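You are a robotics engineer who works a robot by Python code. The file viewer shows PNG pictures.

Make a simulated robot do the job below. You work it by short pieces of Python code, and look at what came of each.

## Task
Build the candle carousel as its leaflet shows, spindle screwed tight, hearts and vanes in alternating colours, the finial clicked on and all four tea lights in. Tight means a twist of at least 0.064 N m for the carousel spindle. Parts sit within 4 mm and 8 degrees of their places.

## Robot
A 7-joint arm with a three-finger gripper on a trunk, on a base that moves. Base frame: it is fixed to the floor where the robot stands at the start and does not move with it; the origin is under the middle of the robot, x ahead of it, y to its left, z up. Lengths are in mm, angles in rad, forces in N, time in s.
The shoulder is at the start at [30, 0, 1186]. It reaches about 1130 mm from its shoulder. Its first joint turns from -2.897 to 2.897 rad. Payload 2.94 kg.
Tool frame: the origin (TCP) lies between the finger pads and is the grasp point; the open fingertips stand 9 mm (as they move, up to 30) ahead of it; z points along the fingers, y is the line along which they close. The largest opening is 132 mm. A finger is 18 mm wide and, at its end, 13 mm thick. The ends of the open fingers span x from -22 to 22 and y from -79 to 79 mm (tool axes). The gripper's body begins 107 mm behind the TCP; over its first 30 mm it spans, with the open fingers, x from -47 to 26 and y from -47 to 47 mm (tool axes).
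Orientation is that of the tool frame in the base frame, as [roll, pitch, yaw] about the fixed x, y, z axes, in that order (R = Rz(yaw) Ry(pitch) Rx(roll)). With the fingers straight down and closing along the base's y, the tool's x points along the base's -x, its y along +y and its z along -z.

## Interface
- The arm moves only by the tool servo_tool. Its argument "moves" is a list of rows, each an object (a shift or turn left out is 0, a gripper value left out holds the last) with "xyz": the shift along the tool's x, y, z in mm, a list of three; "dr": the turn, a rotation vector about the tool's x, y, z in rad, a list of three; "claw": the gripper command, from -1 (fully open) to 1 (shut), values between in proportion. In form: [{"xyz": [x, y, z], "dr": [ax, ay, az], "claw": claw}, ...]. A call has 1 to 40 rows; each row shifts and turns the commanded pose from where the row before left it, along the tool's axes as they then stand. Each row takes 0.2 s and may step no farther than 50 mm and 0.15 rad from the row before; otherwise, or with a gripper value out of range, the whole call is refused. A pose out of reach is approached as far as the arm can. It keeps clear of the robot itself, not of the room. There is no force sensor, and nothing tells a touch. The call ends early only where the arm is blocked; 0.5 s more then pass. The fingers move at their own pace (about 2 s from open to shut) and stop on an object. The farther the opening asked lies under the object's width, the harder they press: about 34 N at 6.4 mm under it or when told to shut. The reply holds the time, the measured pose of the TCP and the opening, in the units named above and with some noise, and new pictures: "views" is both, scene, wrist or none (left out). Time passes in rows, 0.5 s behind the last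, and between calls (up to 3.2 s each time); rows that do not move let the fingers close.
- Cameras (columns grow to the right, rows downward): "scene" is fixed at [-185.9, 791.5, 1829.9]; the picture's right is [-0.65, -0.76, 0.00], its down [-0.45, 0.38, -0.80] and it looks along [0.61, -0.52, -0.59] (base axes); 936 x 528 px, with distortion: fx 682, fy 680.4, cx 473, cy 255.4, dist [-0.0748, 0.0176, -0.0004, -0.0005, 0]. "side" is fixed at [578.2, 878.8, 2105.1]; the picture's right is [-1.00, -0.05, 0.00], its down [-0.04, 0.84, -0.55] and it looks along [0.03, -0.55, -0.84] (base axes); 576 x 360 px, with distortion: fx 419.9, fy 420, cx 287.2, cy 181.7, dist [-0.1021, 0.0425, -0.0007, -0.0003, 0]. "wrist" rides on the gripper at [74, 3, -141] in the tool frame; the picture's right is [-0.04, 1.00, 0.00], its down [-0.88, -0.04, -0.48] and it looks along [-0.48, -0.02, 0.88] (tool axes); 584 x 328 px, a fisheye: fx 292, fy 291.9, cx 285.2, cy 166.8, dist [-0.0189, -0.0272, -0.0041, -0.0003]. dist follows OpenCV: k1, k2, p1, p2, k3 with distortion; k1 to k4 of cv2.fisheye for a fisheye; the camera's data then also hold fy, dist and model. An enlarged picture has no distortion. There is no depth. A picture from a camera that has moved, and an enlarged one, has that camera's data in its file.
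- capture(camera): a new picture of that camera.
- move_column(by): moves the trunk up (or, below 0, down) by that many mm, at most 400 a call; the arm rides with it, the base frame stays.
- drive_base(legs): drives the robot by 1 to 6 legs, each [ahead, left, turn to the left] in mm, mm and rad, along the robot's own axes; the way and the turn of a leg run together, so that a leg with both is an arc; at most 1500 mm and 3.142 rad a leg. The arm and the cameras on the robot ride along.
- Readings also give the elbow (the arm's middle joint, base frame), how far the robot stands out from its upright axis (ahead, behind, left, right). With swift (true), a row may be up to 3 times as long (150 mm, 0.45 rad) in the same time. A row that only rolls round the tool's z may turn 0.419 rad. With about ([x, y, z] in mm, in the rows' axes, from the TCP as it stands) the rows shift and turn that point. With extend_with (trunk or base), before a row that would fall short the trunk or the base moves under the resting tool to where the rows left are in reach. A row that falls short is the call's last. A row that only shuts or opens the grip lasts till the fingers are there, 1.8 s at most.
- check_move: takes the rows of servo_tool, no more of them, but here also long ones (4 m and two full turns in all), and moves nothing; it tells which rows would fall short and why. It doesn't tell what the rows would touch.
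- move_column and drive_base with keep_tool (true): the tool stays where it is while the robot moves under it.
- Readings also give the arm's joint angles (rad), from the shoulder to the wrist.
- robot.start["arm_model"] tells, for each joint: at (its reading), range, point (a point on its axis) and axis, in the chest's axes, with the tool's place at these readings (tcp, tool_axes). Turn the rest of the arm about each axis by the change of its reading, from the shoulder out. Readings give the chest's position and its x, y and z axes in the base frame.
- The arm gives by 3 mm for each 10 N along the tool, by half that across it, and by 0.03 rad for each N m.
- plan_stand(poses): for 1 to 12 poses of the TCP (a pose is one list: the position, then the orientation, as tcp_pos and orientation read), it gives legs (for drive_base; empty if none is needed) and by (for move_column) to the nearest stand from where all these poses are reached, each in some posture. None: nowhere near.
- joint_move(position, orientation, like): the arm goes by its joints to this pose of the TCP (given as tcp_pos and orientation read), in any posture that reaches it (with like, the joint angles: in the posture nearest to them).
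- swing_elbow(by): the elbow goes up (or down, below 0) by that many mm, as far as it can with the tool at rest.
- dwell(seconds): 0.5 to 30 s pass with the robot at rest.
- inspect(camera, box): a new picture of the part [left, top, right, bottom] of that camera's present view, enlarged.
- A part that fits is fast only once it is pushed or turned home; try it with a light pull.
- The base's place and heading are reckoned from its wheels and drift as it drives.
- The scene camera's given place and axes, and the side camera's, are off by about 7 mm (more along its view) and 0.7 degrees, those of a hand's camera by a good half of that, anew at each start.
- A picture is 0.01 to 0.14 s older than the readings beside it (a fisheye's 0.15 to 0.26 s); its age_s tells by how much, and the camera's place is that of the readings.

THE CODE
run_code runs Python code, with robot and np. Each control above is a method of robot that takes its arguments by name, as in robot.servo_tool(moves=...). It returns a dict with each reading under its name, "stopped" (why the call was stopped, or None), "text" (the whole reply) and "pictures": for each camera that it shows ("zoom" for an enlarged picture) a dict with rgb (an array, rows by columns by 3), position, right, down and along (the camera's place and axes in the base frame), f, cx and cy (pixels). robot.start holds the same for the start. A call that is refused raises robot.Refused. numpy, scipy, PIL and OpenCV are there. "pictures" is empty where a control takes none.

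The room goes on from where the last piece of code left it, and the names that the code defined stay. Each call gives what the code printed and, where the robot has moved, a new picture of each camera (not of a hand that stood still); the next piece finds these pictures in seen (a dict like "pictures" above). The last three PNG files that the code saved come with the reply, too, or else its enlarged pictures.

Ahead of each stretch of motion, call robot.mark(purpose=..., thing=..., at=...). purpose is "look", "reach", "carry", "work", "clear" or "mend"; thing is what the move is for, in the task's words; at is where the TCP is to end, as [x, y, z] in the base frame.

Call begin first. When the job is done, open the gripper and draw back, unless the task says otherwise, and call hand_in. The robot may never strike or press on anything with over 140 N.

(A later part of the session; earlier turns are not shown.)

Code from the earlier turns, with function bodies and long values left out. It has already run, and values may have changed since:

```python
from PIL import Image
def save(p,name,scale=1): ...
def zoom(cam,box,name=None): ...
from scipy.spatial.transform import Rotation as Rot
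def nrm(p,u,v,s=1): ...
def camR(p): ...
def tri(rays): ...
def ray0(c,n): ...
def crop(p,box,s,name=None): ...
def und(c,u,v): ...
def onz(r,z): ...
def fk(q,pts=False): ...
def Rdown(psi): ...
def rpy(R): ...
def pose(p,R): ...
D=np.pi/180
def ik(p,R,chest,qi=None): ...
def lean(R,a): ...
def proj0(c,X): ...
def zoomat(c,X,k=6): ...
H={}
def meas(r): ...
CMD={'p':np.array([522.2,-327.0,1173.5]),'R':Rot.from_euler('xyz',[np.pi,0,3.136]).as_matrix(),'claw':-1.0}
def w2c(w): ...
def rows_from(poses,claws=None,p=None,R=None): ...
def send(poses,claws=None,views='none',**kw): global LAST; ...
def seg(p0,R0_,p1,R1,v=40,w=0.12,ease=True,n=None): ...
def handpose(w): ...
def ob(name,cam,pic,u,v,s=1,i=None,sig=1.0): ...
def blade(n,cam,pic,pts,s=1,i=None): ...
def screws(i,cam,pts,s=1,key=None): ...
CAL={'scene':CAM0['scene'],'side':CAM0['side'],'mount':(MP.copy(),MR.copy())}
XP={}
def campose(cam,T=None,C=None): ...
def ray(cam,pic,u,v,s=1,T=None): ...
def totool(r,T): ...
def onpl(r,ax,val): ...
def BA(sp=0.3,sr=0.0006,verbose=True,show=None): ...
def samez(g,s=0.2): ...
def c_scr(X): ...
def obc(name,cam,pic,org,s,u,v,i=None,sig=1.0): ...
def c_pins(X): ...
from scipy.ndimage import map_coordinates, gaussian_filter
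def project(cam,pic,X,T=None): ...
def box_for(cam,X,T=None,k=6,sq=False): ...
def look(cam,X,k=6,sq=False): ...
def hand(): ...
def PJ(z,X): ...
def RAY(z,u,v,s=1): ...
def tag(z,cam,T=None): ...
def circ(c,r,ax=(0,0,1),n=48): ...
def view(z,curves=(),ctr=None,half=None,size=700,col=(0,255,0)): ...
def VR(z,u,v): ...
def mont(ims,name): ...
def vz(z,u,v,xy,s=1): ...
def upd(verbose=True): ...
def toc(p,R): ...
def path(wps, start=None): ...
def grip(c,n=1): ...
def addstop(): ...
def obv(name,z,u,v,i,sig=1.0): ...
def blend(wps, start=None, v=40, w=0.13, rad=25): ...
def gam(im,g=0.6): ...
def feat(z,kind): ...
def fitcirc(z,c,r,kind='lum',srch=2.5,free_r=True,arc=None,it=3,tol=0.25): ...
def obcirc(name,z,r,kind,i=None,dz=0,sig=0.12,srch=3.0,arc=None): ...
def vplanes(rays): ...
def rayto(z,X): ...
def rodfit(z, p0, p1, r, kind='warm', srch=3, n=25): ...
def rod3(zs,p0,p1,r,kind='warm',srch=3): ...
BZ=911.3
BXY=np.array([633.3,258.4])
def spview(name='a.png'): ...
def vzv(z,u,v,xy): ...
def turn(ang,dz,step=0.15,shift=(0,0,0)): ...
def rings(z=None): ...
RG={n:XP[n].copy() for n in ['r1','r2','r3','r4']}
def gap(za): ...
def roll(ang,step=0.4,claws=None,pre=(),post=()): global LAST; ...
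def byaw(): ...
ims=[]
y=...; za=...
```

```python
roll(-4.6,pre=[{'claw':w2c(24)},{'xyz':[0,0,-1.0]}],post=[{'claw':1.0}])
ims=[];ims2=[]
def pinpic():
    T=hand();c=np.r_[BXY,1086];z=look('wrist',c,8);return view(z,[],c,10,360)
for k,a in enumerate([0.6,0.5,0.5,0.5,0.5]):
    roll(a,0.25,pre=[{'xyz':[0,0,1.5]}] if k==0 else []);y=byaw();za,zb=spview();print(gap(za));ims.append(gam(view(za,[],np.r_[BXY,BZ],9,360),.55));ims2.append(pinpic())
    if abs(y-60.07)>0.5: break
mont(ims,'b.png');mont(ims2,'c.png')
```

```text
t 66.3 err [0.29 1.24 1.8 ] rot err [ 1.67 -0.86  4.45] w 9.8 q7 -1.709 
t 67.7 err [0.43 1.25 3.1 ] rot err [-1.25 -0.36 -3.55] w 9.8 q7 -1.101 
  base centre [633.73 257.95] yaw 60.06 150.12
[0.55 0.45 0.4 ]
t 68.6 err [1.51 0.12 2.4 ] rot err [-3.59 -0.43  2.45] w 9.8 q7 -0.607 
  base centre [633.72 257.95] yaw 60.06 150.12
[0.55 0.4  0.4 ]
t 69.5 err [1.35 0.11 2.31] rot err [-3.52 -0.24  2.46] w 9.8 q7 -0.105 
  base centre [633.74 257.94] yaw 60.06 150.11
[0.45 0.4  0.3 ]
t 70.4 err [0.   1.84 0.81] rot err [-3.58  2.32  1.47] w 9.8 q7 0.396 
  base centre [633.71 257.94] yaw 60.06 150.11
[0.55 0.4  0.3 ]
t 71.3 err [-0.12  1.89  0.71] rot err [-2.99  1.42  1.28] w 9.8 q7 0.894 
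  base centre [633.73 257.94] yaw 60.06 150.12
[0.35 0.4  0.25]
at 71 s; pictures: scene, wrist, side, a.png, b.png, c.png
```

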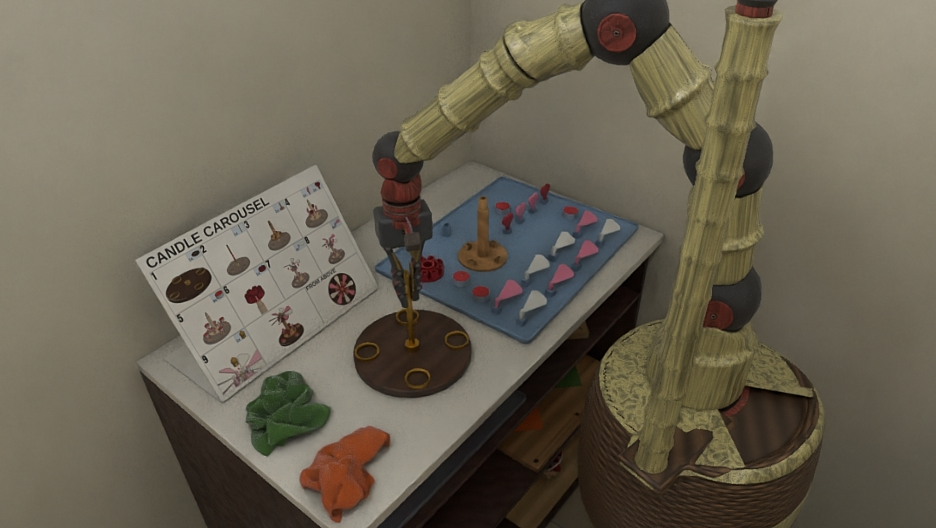

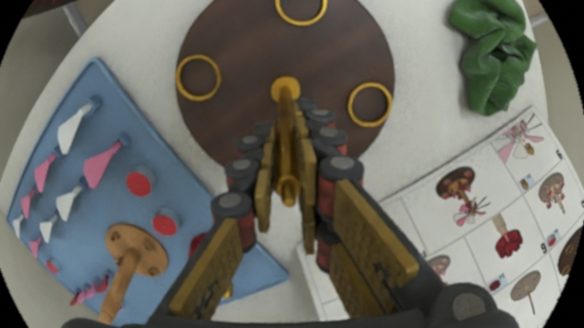

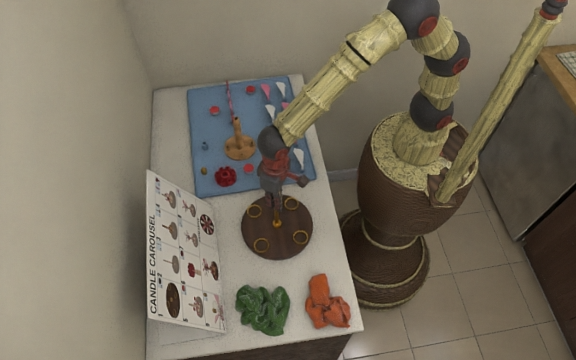

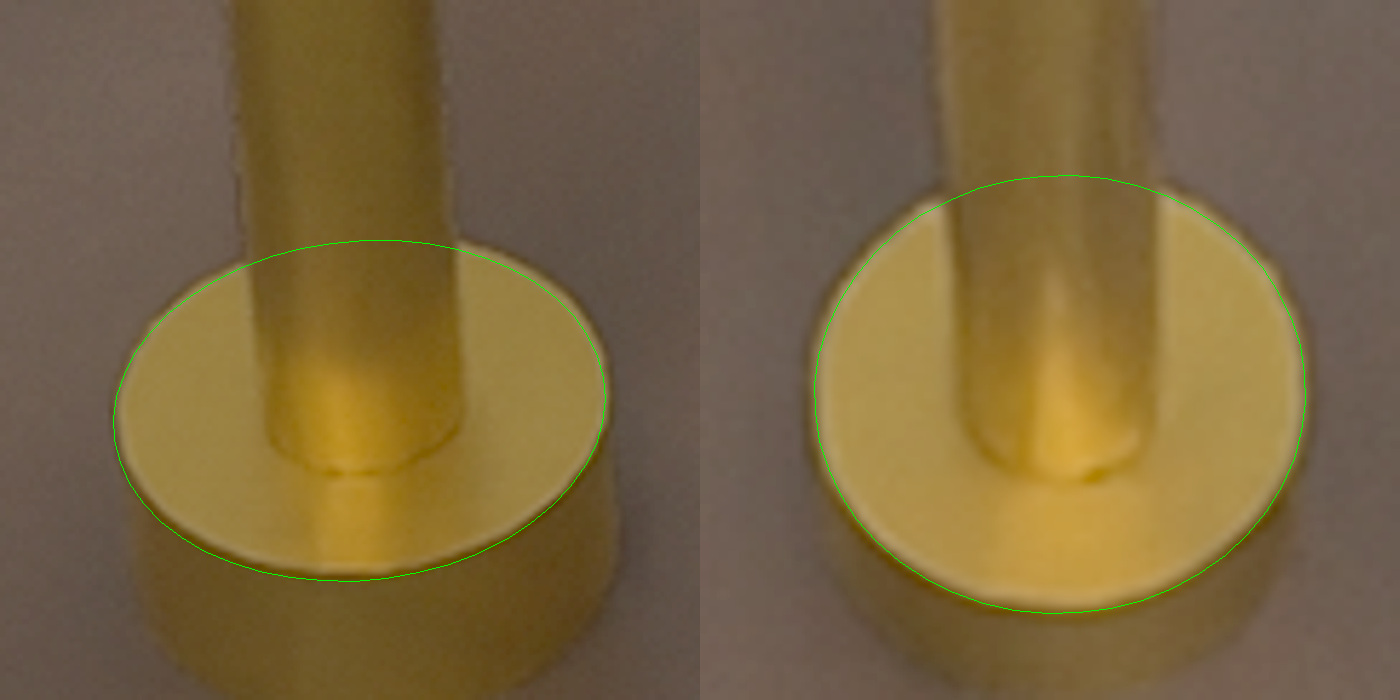

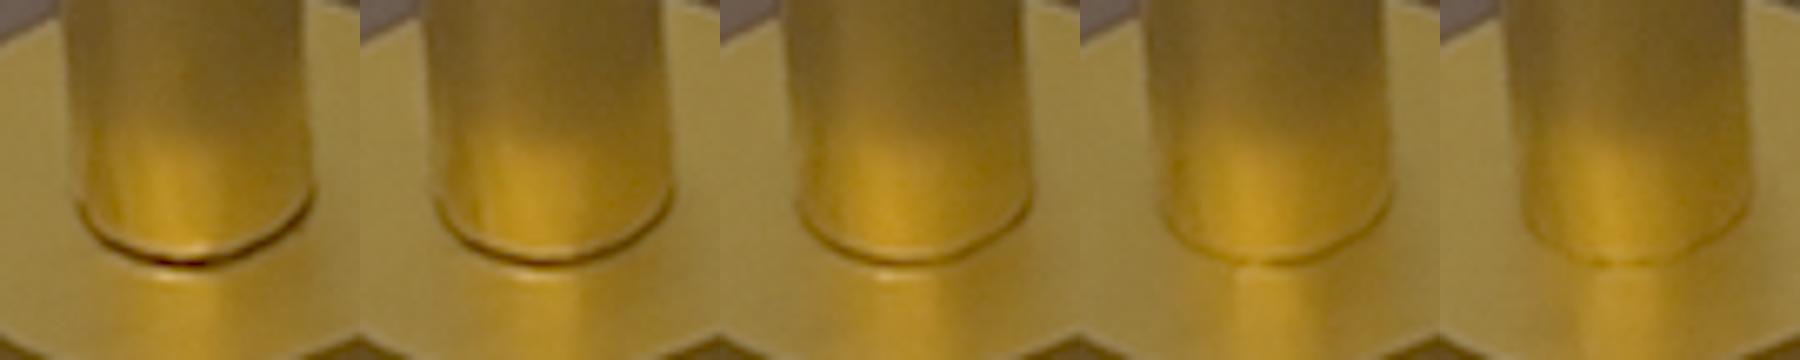

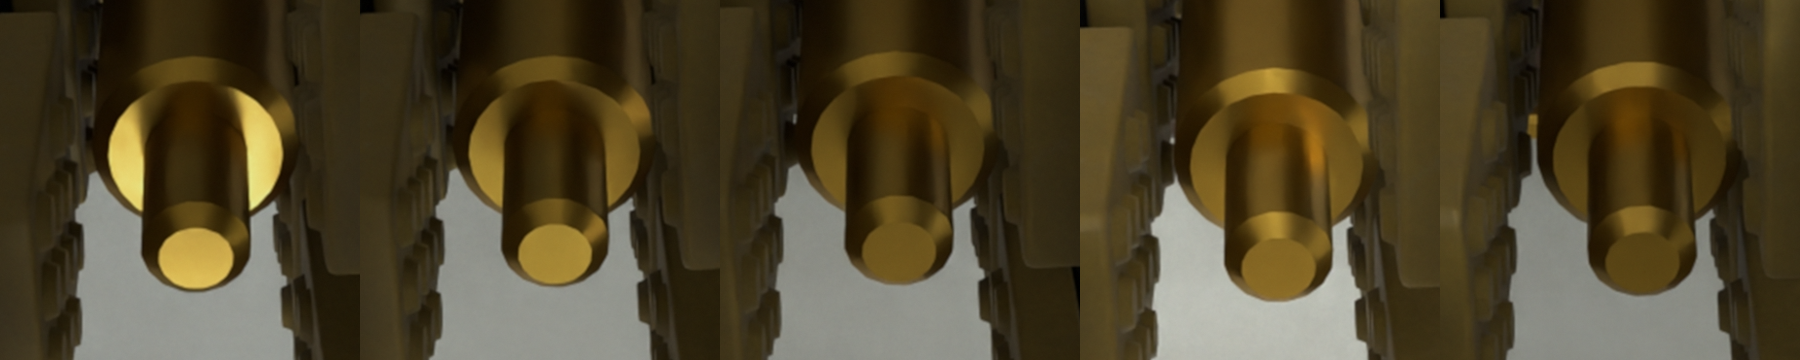

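```python
ims=[];ims2=[]
for k,a in enumerate([0.4,0.35,0.35,0.35,0.35]):
    roll(a,0.2);y=byaw();za,zb=spview();ims.append(gam(view(za,[],np.r_[BXY,BZ],9,360),.55));ims2.append(pinpic())
    if abs(y-60.07)>0.5: break
mont(ims,'b.png');mont(ims2,'c.png')
```

```text
t 72.2 err [1.83 0.43 1.21] rot err [-2.55  3.87  4.28] w 9.8 q7 1.292 
  base centre [633.73 257.94] yaw 60.04 150.12
t 73.2 err [1.78 0.31 1.11] rot err [-0.99  0.29  8.27] w 9.8 q7 1.634 
  base centre [633.73 257.94] yaw 60.05 150.12
t 74.2 err [1.95 0.45 0.91] rot err [-0.31  2.94  9.28] w 9.8 q7 1.983 
  base centre [633.73 257.94] yaw 60.05 150.12
t 75.2 err [1.13 0.59 1.31] rot err [1.62 4.46 8.31] w 9.8 q7 2.327 
  base centre [633.74 257.91] yaw 60.05 150.11
t 76.2 err [1.11 0.55 1.2 ] rot err [3.26 4.97 2.33] w 9.8 q7 2.688 
  base centre [633.72 257.92] yaw 60.05 150.12
at 76 s; pictures: scene, wrist, side, a.png, b.png, c.png
```

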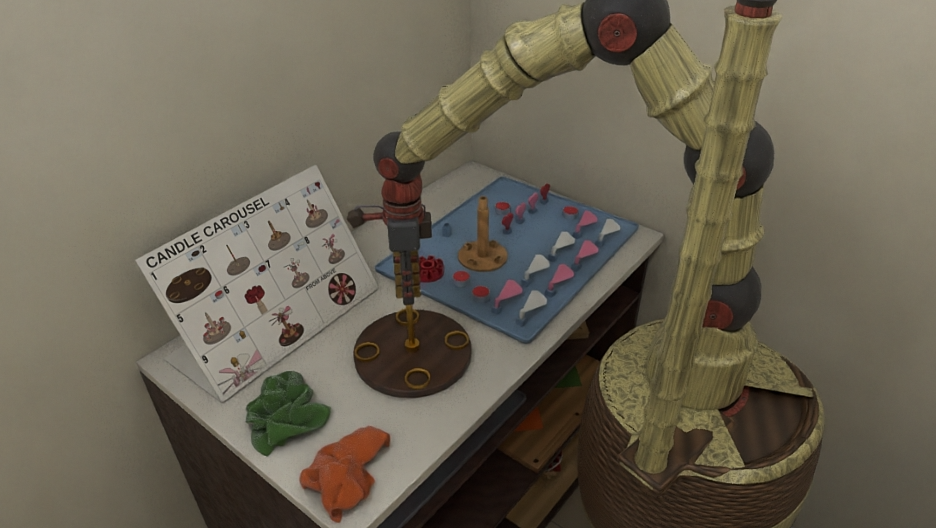

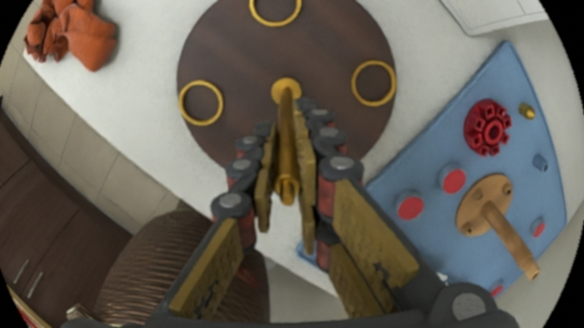

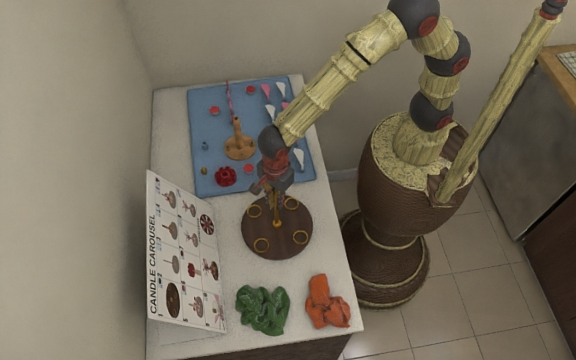

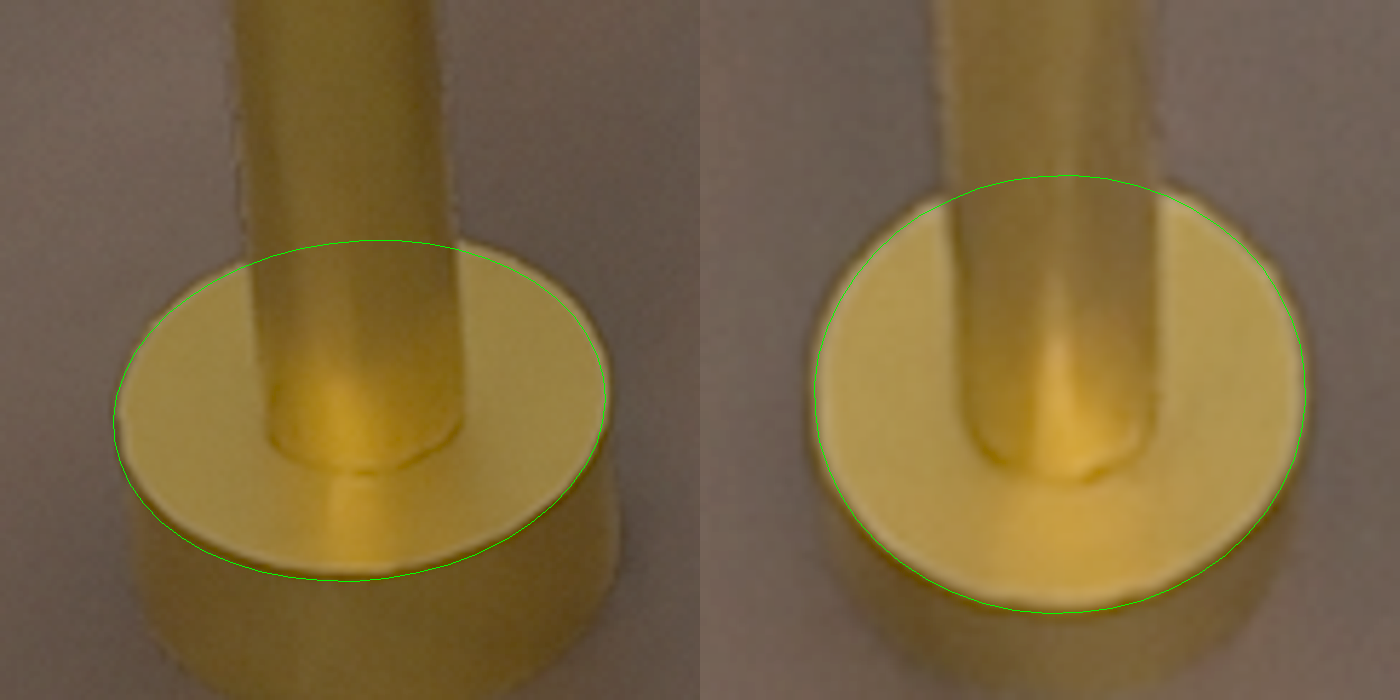

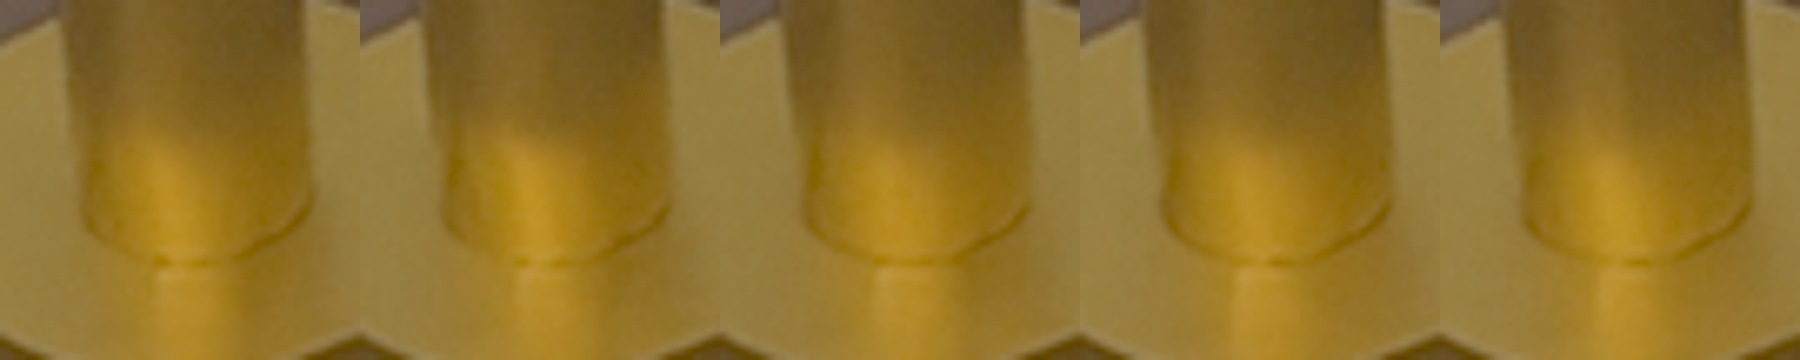

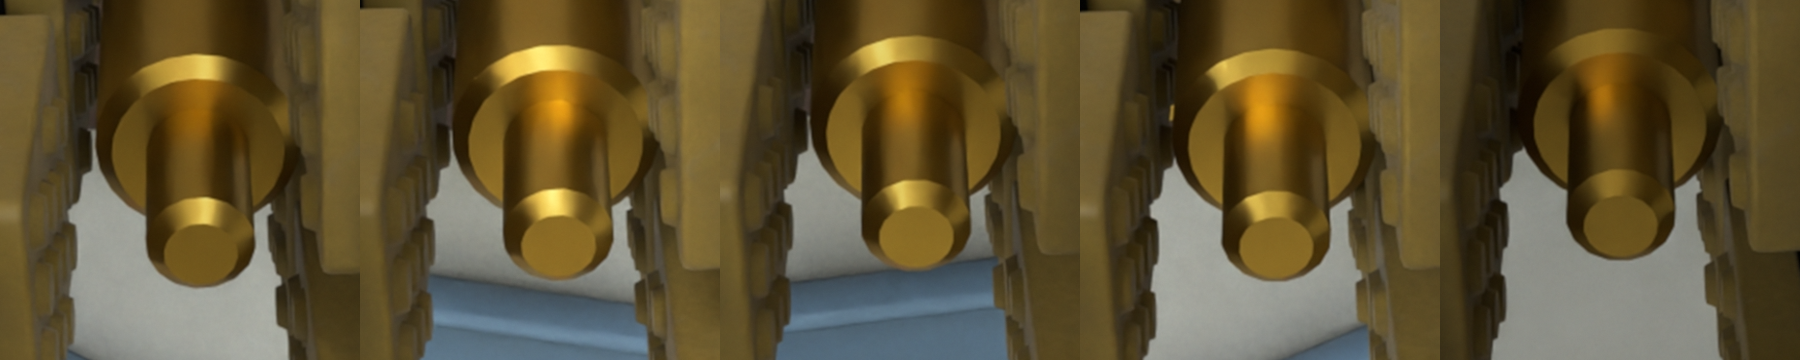

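```python
def shots():
    T=hand();d=dict(T=T)
    d['pin']=look('wrist',np.r_[BXY,1086],12);d['rod']=look('wrist',np.r_[BXY,1060],6);d['wide']=look('wrist',np.r_[BXY,906],2.2)
    d['sc']=look('scene',np.r_[BXY,960],6);return d
A_=shots()
roll(0.2,0.2);byaw()
B_=shots()
mont([gam(view(d['pin'],[],size=800),.6) for d in (A_,B_)],'a.png')
def st(im):
    a=np.asarray(im).astype(float);lo,hi=np.percentile(a,[2,98]);return Image.fromarray(np.clip((a-lo)/(hi-lo)*255,0,255).astype(np.uint8))
mont([st(view(d['sc'],[],np.r_[BXY,965],42,800)) for d in (A_,B_)],'b.png')
mont([gam(view(d['rod'],[],size=800),.6) for d in (A_,B_)],'c.png')
```

```text
t 76.9 err [1.11 0.64 1.1 ] rot err [ 0.84 -0.44 11.29] w 9.8 q7 2.883 
  base centre [633.72 257.9 ] yaw 60.05 150.12
at 77 s; pictures: scene, wrist, side, a.png, b.png, c.png
```

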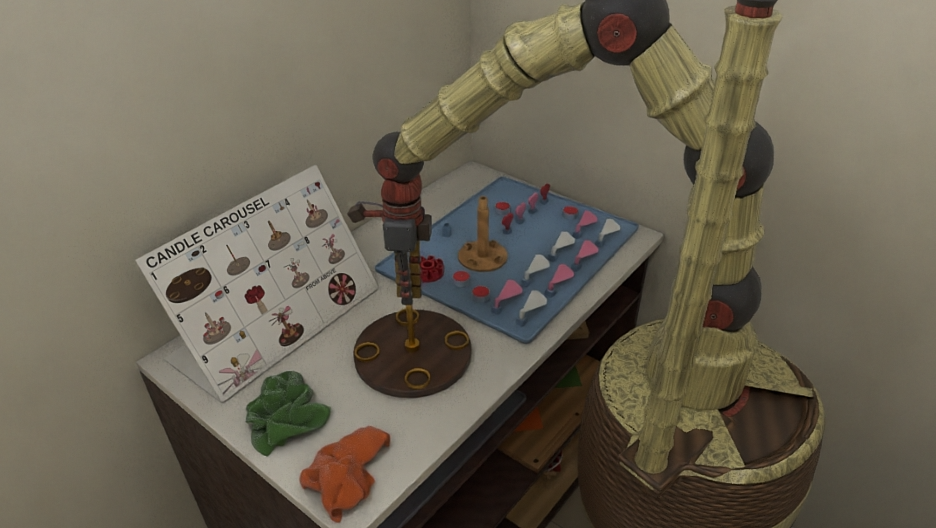

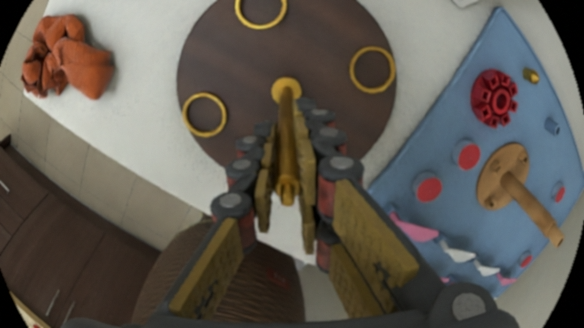

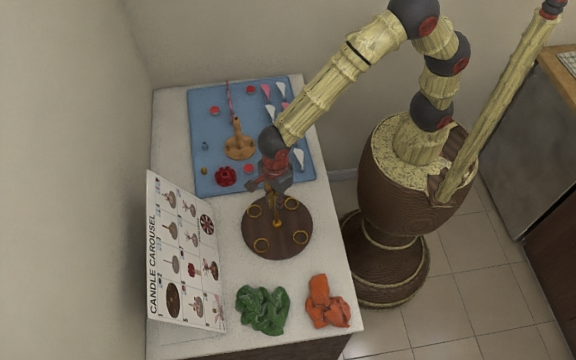

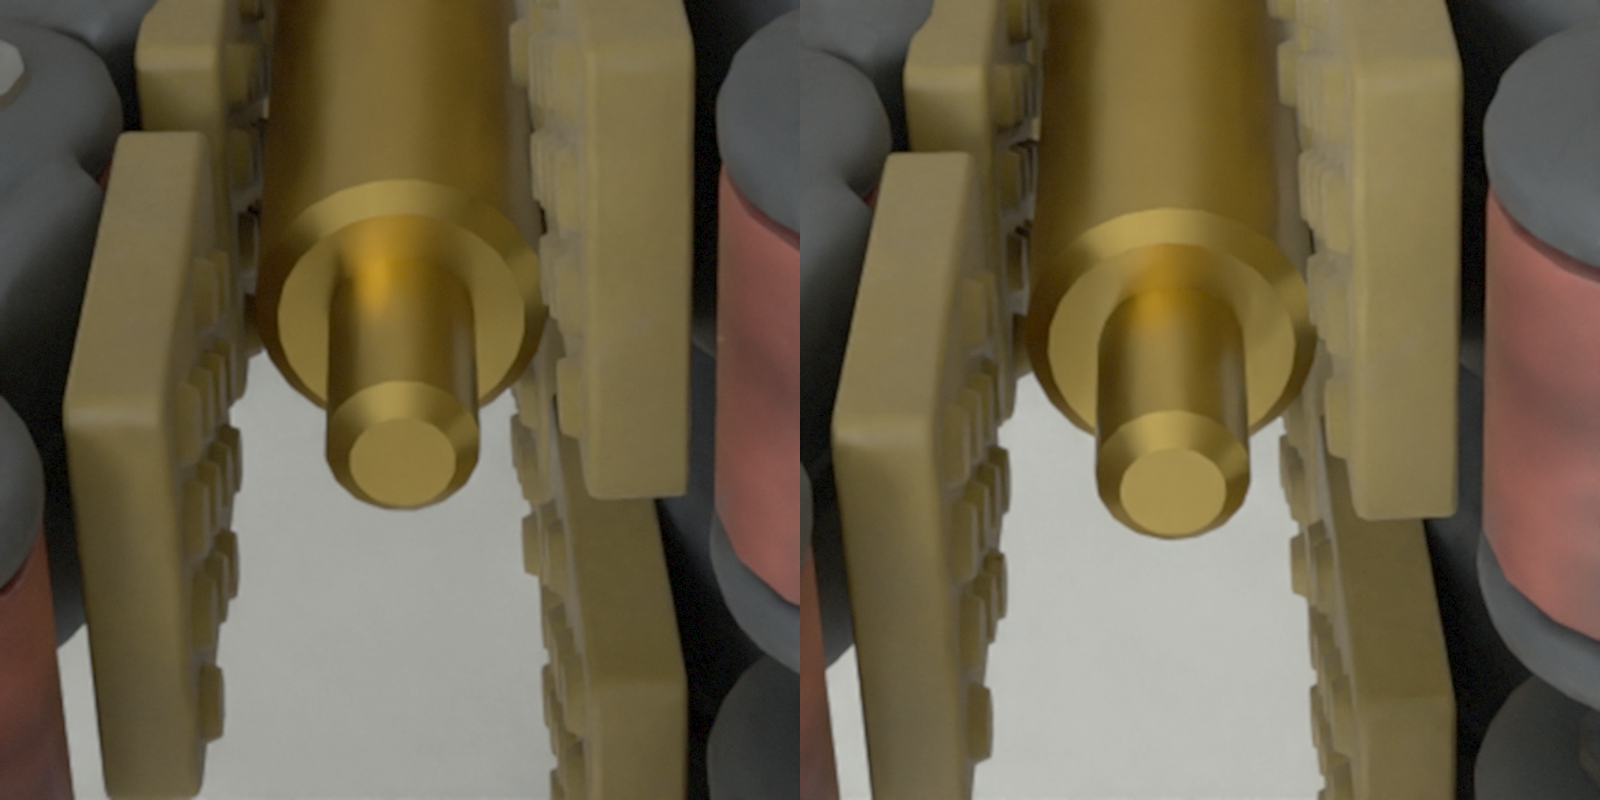

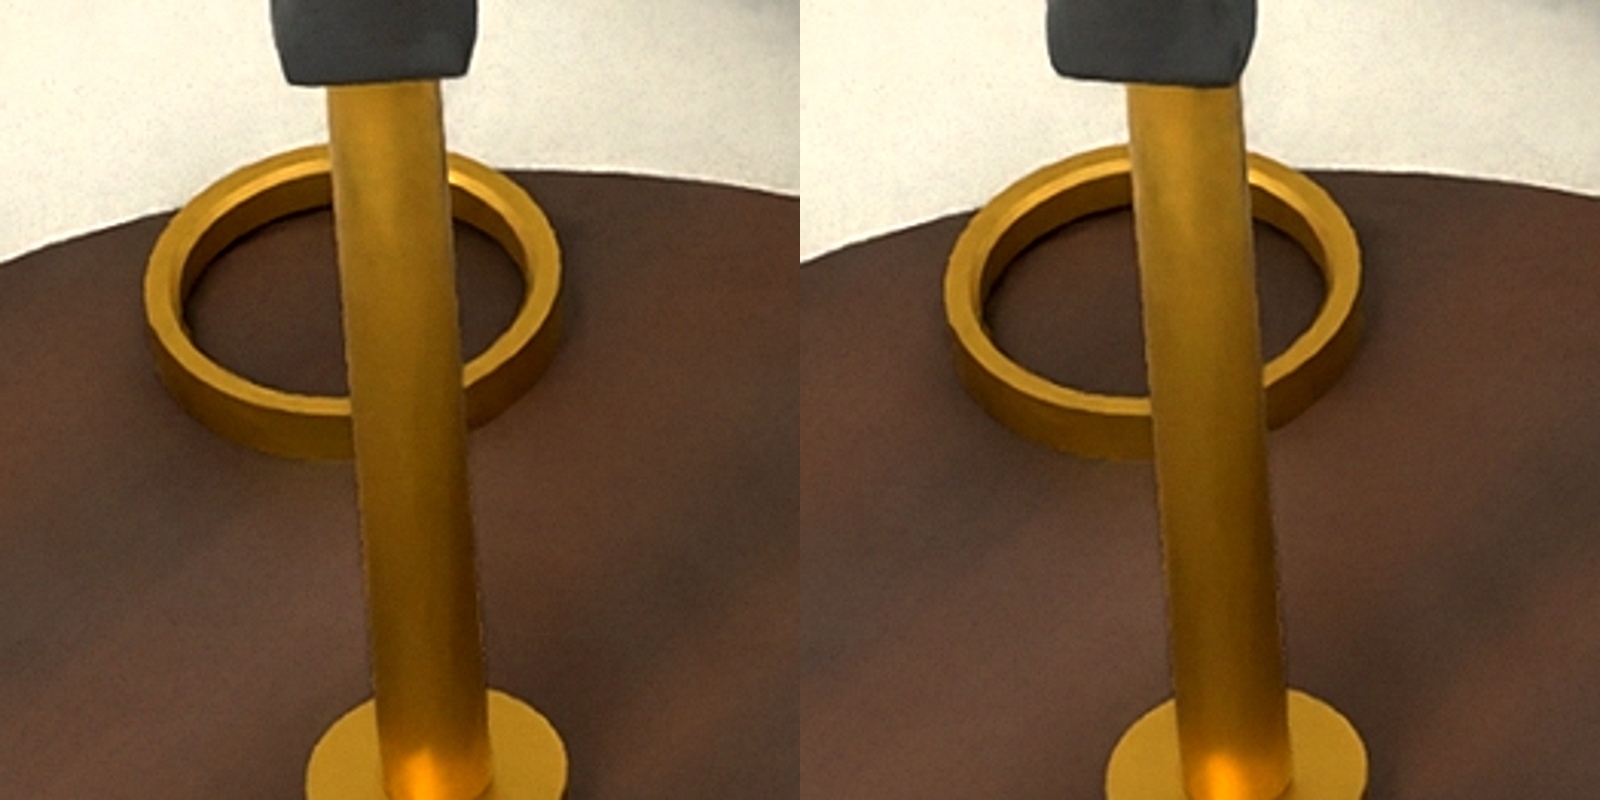

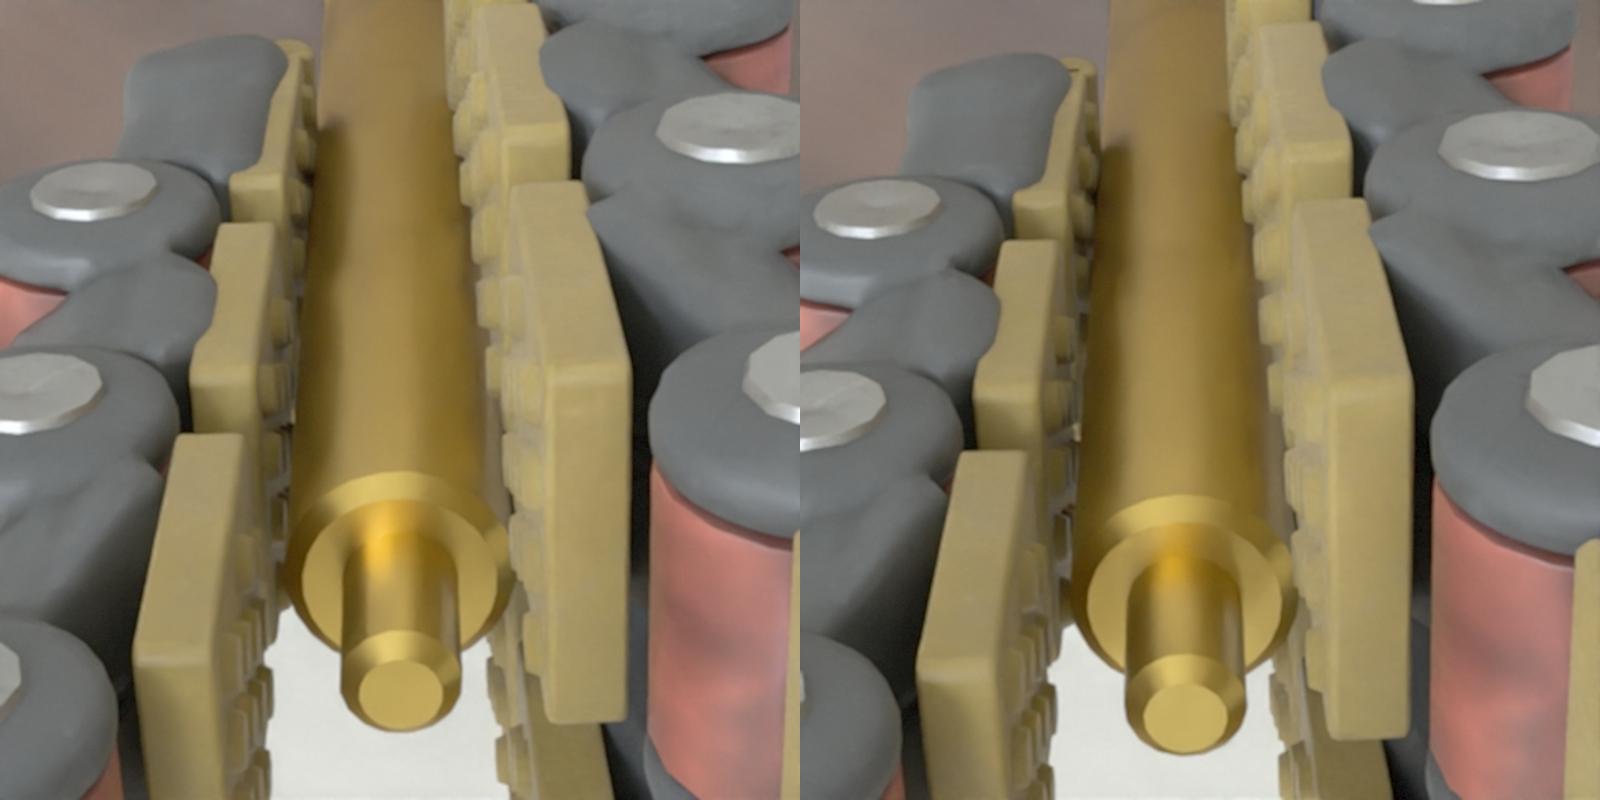

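```python
def profile(z,c,r,kind,arc,srch=0.35):
    g=feat(z,kind);a=np.linspace(arc[0],arc[1],400);U=np.c_[np.cos(a),np.sin(a),0*a];ts=np.linspace(-srch,srch,71)
    q=PJ(z,(c+U[:,None,:]*(r+ts)[None,:,None]).reshape(-1,3));v=map_coordinates(g,[q[:,1],q[:,0]],order=3).reshape(len(a),-1);dv=np.clip(-np.gradient(v,axis=1),0,None)**3
    return a,(dv*ts).sum(1)/(dv.sum(1)+1e-9)
for d in (A_,B_):
    z=d['pin'];view(z,[],size=800);psi=np.arctan2(d['T'][1][1,0],d['T'][1][0,0])
    c0=onpl(VR(z,402 if d is A_ else 372,462 if d is A_ else 491),2,1087.5)
    c,rr,q=fitcirc(z,c0,2.0,'yel',0.4,tol=0.05);print('psi',psi,c,rr,q)
    for (cc,r_,kind,arc) in [(c,rr,'yel',(psi+1.2,psi+2*np.pi-1.2)),(None,2.9,'dark',(psi+np.pi-1.3,psi+np.pi+1.3))]:
        if cc is None: cc,r_,q=fitcirc(z,c-[0,0,0.9],2.9,'dark',0.4,arc=arc,tol=0.05)
        a,t=profile(z,cc,r_,kind,arc);t=t-np.polyval(np.polyfit(a-a.mean(),t,6),a-a.mean());wn=np.hanning(len(a))**.5
        F={n:(t*wn*np.exp(-1j*n*a)).sum()/wn.sum()*2 for n in (10,12,14,16,18,20,24,28,32)}
        print('  ',round(r_,2),{n:(round(abs(f)*1000),round(np.angle(f),2)) for n,f in F.items()})
```

```text
psi 0.9610238613386322 [ 632.12  256.86 1087.5 ] 2.0461631341967057 0.8444444444444444
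   2.05 {10: (3, np.float64(2.29)), 12: (2, np.float64(1.67)), 14: (4, np.float64(-0.49)), 16: (6, np.float64(1.81)), 18: (2, np.float64(-0.42)), 20: (0, np.float64(1.15)), 24: (1, np.float64(2.25)), 28: (1, np.float64(2.94)), 32: (2, np.float64(2.82))}
   3.02 {10: (3, np.float64(2.22)), 12: (3, np.float64(1.43)), 14: (9, np.float64(-2.65)), 16: (17, np.float64(1.64)), 18: (8, np.float64(-0.21)), 20: (0, np.float64(1.12)), 24: (1, np.float64(0.02)), 28: (1, np.float64(1.41)), 32: (2, np.float64(-3.01))}
psi 0.7694100490814668 [ 630.05  256.87 1087.5 ] 2.063327228310932 0.8555555555555555
   2.06 {10: (4, np.float64(1.35)), 12: (2, np.float64(1.74)), 14: (2, np.float64(-2.87)), 16: (7, np.float64(2.14)), 18: (3, np.float64(-0.43)), 20: (1, np.float64(-1.91)), 24: (2, np.float64(2.43)), 28: (1, np.float64(3.04)), 32: (2, np.float64(-2.03))}
   3.06 {10: (6, np.float64(-1.18)), 12: (4, np.float64(2.95)), 14: (7, np.float64(-2.66)), 16: (16, np.float64(2.1)), 18: (6, np.float64(0.32)), 20: (4, np.float64(2.64)), 24: (3, np.float64(-0.86)), 28: (2, np.float64(2.58)), 32: (3, np.float64(-1.97))}
at 77 s; pictures: none, as the robot has not moved
```

```python
def wyaw(z,T):
    z=dict(z);z['T']=T;P=[]
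    for n in ['r1','r3','r4']:
        c,rr,q=fitcirc(z,RG[n] if n!='r1' else 2*np.r_[(RG['r2']+RG['r4'])/2]-RG['r3'],23.45,'yel',5);P.append(c)
    d=P[1]-P[0];return 1000*np.arctan2(d[1],d[0]),np.array(P)
Tb=B_['T'];pre=look('wrist',np.r_[BXY,906],2.0)
robot.mark(purpose='clear',thing='carousel spindle',at=[633,258,1130])
grip(w2c(44));post=look('wrist',np.r_[BXY,906],2.0)
y0,P0=wyaw(pre,Tb);y1,P1=wyaw(post,Tb);print(y0,y1,y1-y0);print(P0,P1)
T=upd()
z1=look('scene',np.r_[BXY,1060],6);z2=look('side',np.r_[BXY,1060],6);zc=look('wrist',np.r_[BXY,1080],6)
mont([view(z1,[],np.r_[BXY,1080],25,600),view(z2,[],np.r_[BXY,1080],25,600),view(zc,[],np.r_[BXY,1080],15,600)],'a.png')
```

```text
t 77.8 cmd [ 632.39  258.86 1048.1 ] err [ 1.91  0.64 -0.7 ] rot err mrad [-0.5   2.42  2.3 ] w 44.0 q [-0.52  0.13  0.46  1.74  0.01  0.81  2.89]  
2571.5662305893197 2629.5026814105668 57.936450821247035
[[706.66 211.92 906.28]
 [558.74 306.74 906.43]
 [680.02 333.41 906.19]] [[709.84 217.04 906.28]
 [556.14 303.44 906.43]
 [676.12 337.27 906.19]]
  hand [ 632.81  256.94 1048.48] off [ 0.43 -1.93  0.39] rot off [0.27 1.62 2.18] tilt [3.37 6.78]
at 78 s; pictures: scene, wrist, side, a.png
```

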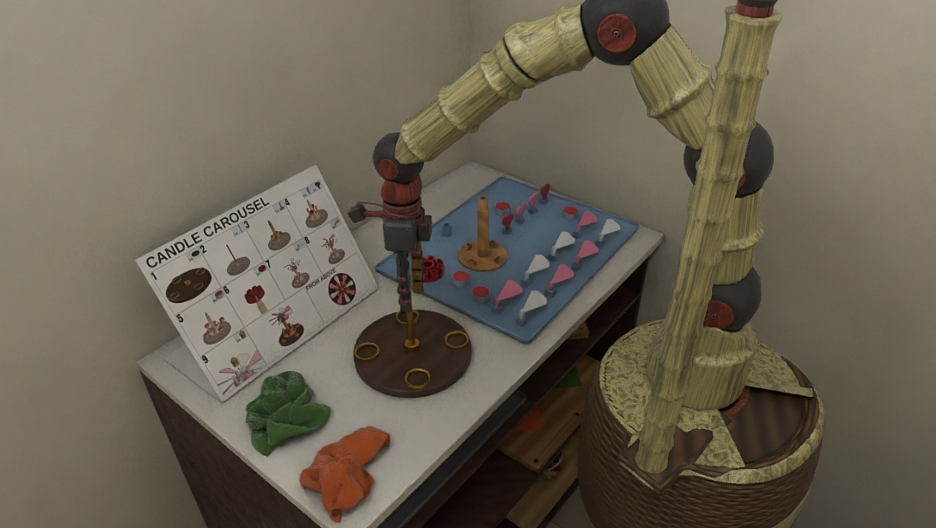

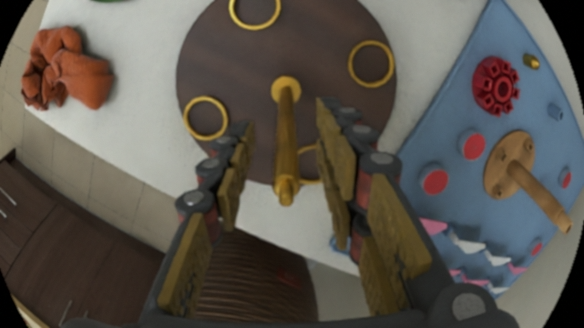

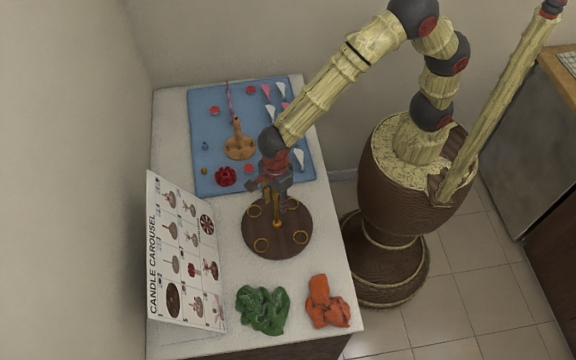

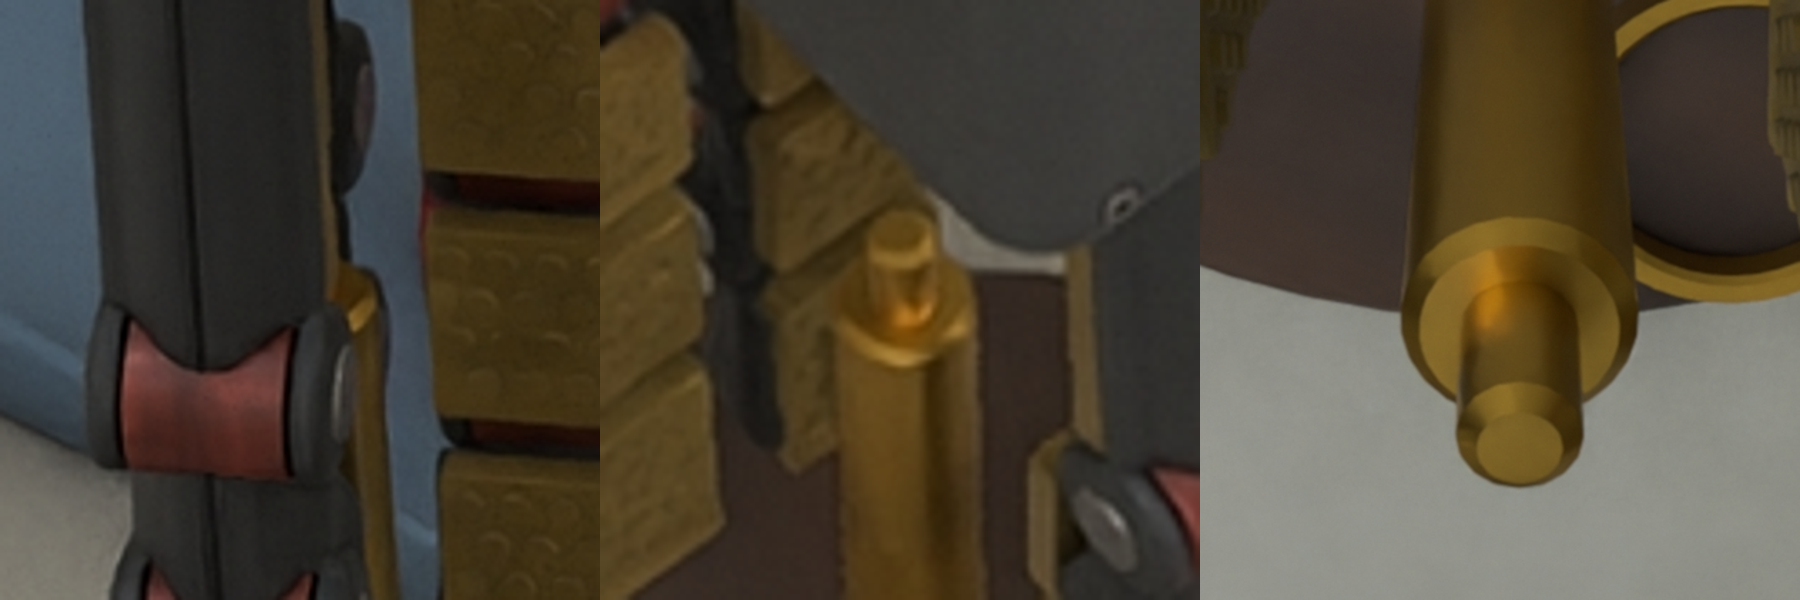

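```python
print('spindle top',tri([VR(z2,300,232),VR(zc,320,447)]))
for k in ['w2','w3']: H[3][k]['T']=H[3]['Tf'];H[4][k]['T']=H[4]['Tf']
for k in ['w1','w2','w3','w4']: H[2][k]['T']=H[2]['Tf']
RT=XP['rot'].copy()
r1=look('scene',[784,-55,900]);r2=look('side',[784,-55,900]);r3=look('scene',[784,-55,1000])
def fit3(zs,c,r,kind,srch=2.5,arcs=None):
    c=np.array(c,float)
    for it in range(2):
        fs=[fitcirc(z,c,r,kind,srch,arc=None if arcs is None else arcs[k]) for k,z in enumerate(zs)]
        c,e=tri([rayto(z,f[0]) for z,f in zip(zs,fs)]);r=np.mean([f[1] for f in fs]);srch=1.5
    print('  fit3',c,'r',[round(f[1],2) for f in fs],'q',[round(f[2],2) for f in fs],'miss',np.round(e,2));return c,r
def azi(cam,c): d=CAL[cam][0]-c;return np.arctan2(d[1],d[0])
def far(cam,c,w=1.5): a=azi(cam,np.array(c))+np.pi;return (a-w,a+w)
def near(cam,c,w=1.5): a=azi(cam,np.array(c));return (a-w,a+w)
c0=np.array([784.4,-55.6,891.])
dt,dr=fit3([r1,r2],c0,55,'warm',3,[far('scene',c0,1.7),far('side',c0,1.7)])
db,_=fit3([r1,r2],c0-[0,0,5],55,'warm',3,[near('scene',c0,1.7),near('side',c0,1.7)])
def rect(c,a,hr,ht):
    u=np.array([np.cos(a),np.sin(a),0]);v=np.array([-u[1],u[0],0]);return np.array([c+u*hr*i+v*ht*j for i,j in [(1,1),(1,-1),(-1,-1),(-1,1),(1,1)]])
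cv=[circ(dt,dr),circ(db,dr),circ([784.4,-55.6,891],12.5)]
for k in range(4):
    a=(13+90*k)*D;c=np.array([784.4+44*np.cos(a),-55.6+44*np.sin(a),903]);cv+=[rect(c,a,6,8),rect(c-[0,0,12],a,6,8)]
mont([view(r1,cv,c0,65,900),view(H[3]['w3'],cv,size=900)],'a.png')
cv=[circ(RT,6.4),circ(RT,10),circ(RT-[0,0,25],10),circ(RT-[0,0,25],12.5)]
mont([view(r3,cv,RT-[0,0,15],30,800),view(H[3]['w2'],cv,RT-[0,0,15],35,800)],'b.png')
```

```text
spindle top (array([ 633.53,  257.6 , 1091.42]), [0.41988618490699015, 0.4198861849067251])
  fit3 [784.36 -55.82 890.69] r [np.float64(57.7), np.float64(57.77)] q [0.68, 0.87] miss [0.14 0.14]
  fit3 [784.6  -55.94 884.47] r [np.float64(57.72), np.float64(57.68)] q [0.87, 0.77] miss [0.09 0.09]
at 78 s; pictures: a.png, b.png
```

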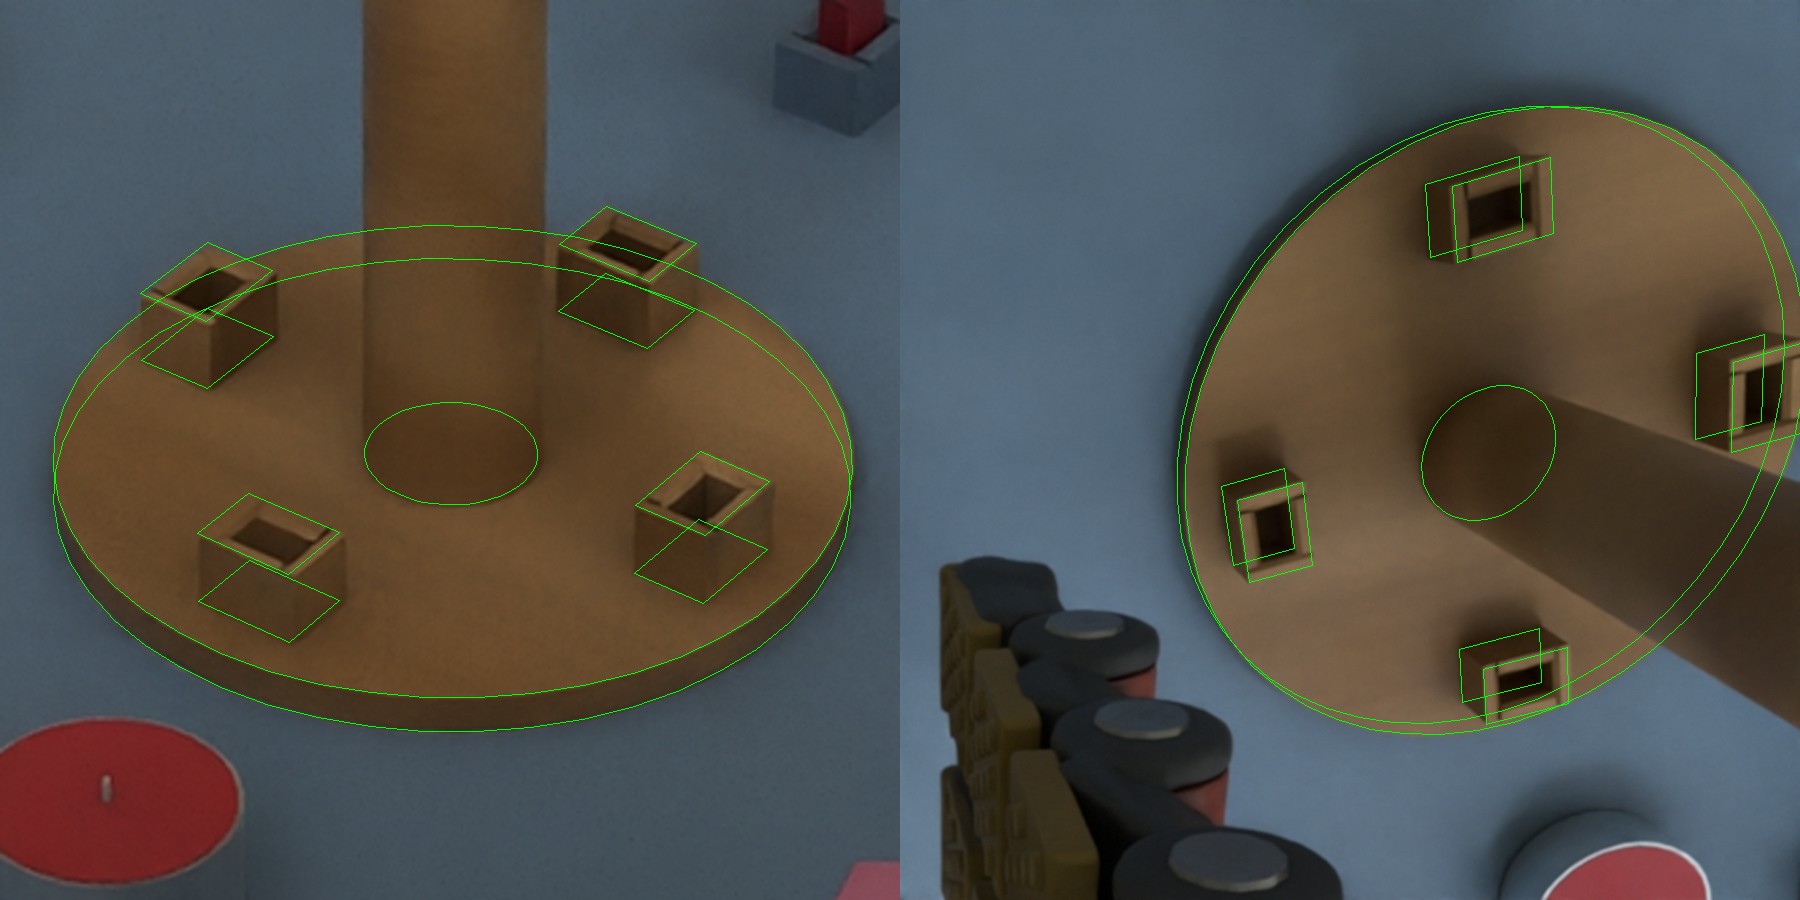

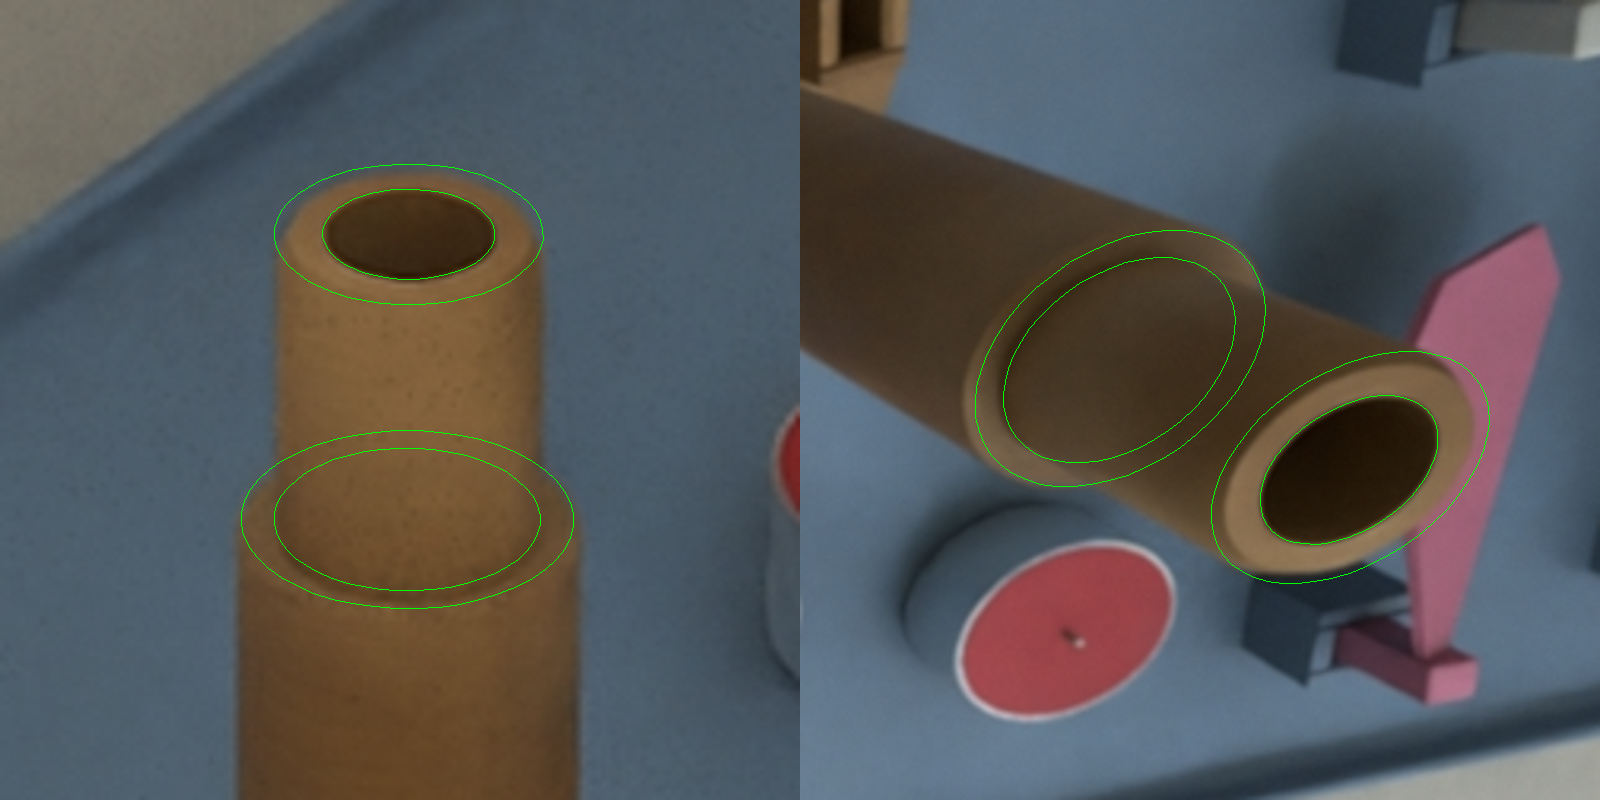

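```python
def tilt(rx,ry): return Rot.from_rotvec([rx/1000,ry/1000,0]).as_matrix()
Rr=Rdown(103*D);g=np.array([784.5,-55.7,1000.5])-Rr@[0,0.32,0]
robot.mark(purpose='reach',thing='carousel rotor (tube with heart disc)',at=list(g))
O=np.array([0.3,0.5,1.2]);p0=CMD['p'].copy();R0c=CMD['R'].copy()
ps=blend([(p0+[0,0,105],R0c,22),(g-O+[0,0,115],Rr,25),(g-O,Rr)],v=36)
print(len(ps),min(p[2] for p,_ in ps if np.linalg.norm(p[:2]-p0[:2])>4 and np.linalg.norm(p[:2]-g[:2])>100))
send(ps);T=upd()
zc=look('wrist',RT,4);c,rr,q=fitcirc(zc,RT,6.4,'dark',3,tol=0.1);print(c,rr,q,T[1].T@(c-T[0]))
view(zc,[circ(c,rr)],size=700).save('a.png')
```

```text
18 1129.1249027944134
t 82.5 cmd [783.89 -56.27 999.3 ] err [ 2.91 -0.13  0.7 ] rot err mrad [0.16 3.73 2.31] w 44.0 q [0.09 0.37 0.44 1.5  0.   0.83 1.24]  
  hand [ 787.57  -57.3  1000.77] off [ 3.69 -1.02  1.47] rot off [2.69 2.74 3.46] tilt [-2.75  2.68]
[ 786.68  -55.94 1045.45] 6.5209632986366515 1.0 [  1.67  -0.65 -44.68]
at 83 s; pictures: scene, wrist, side, a.png
```

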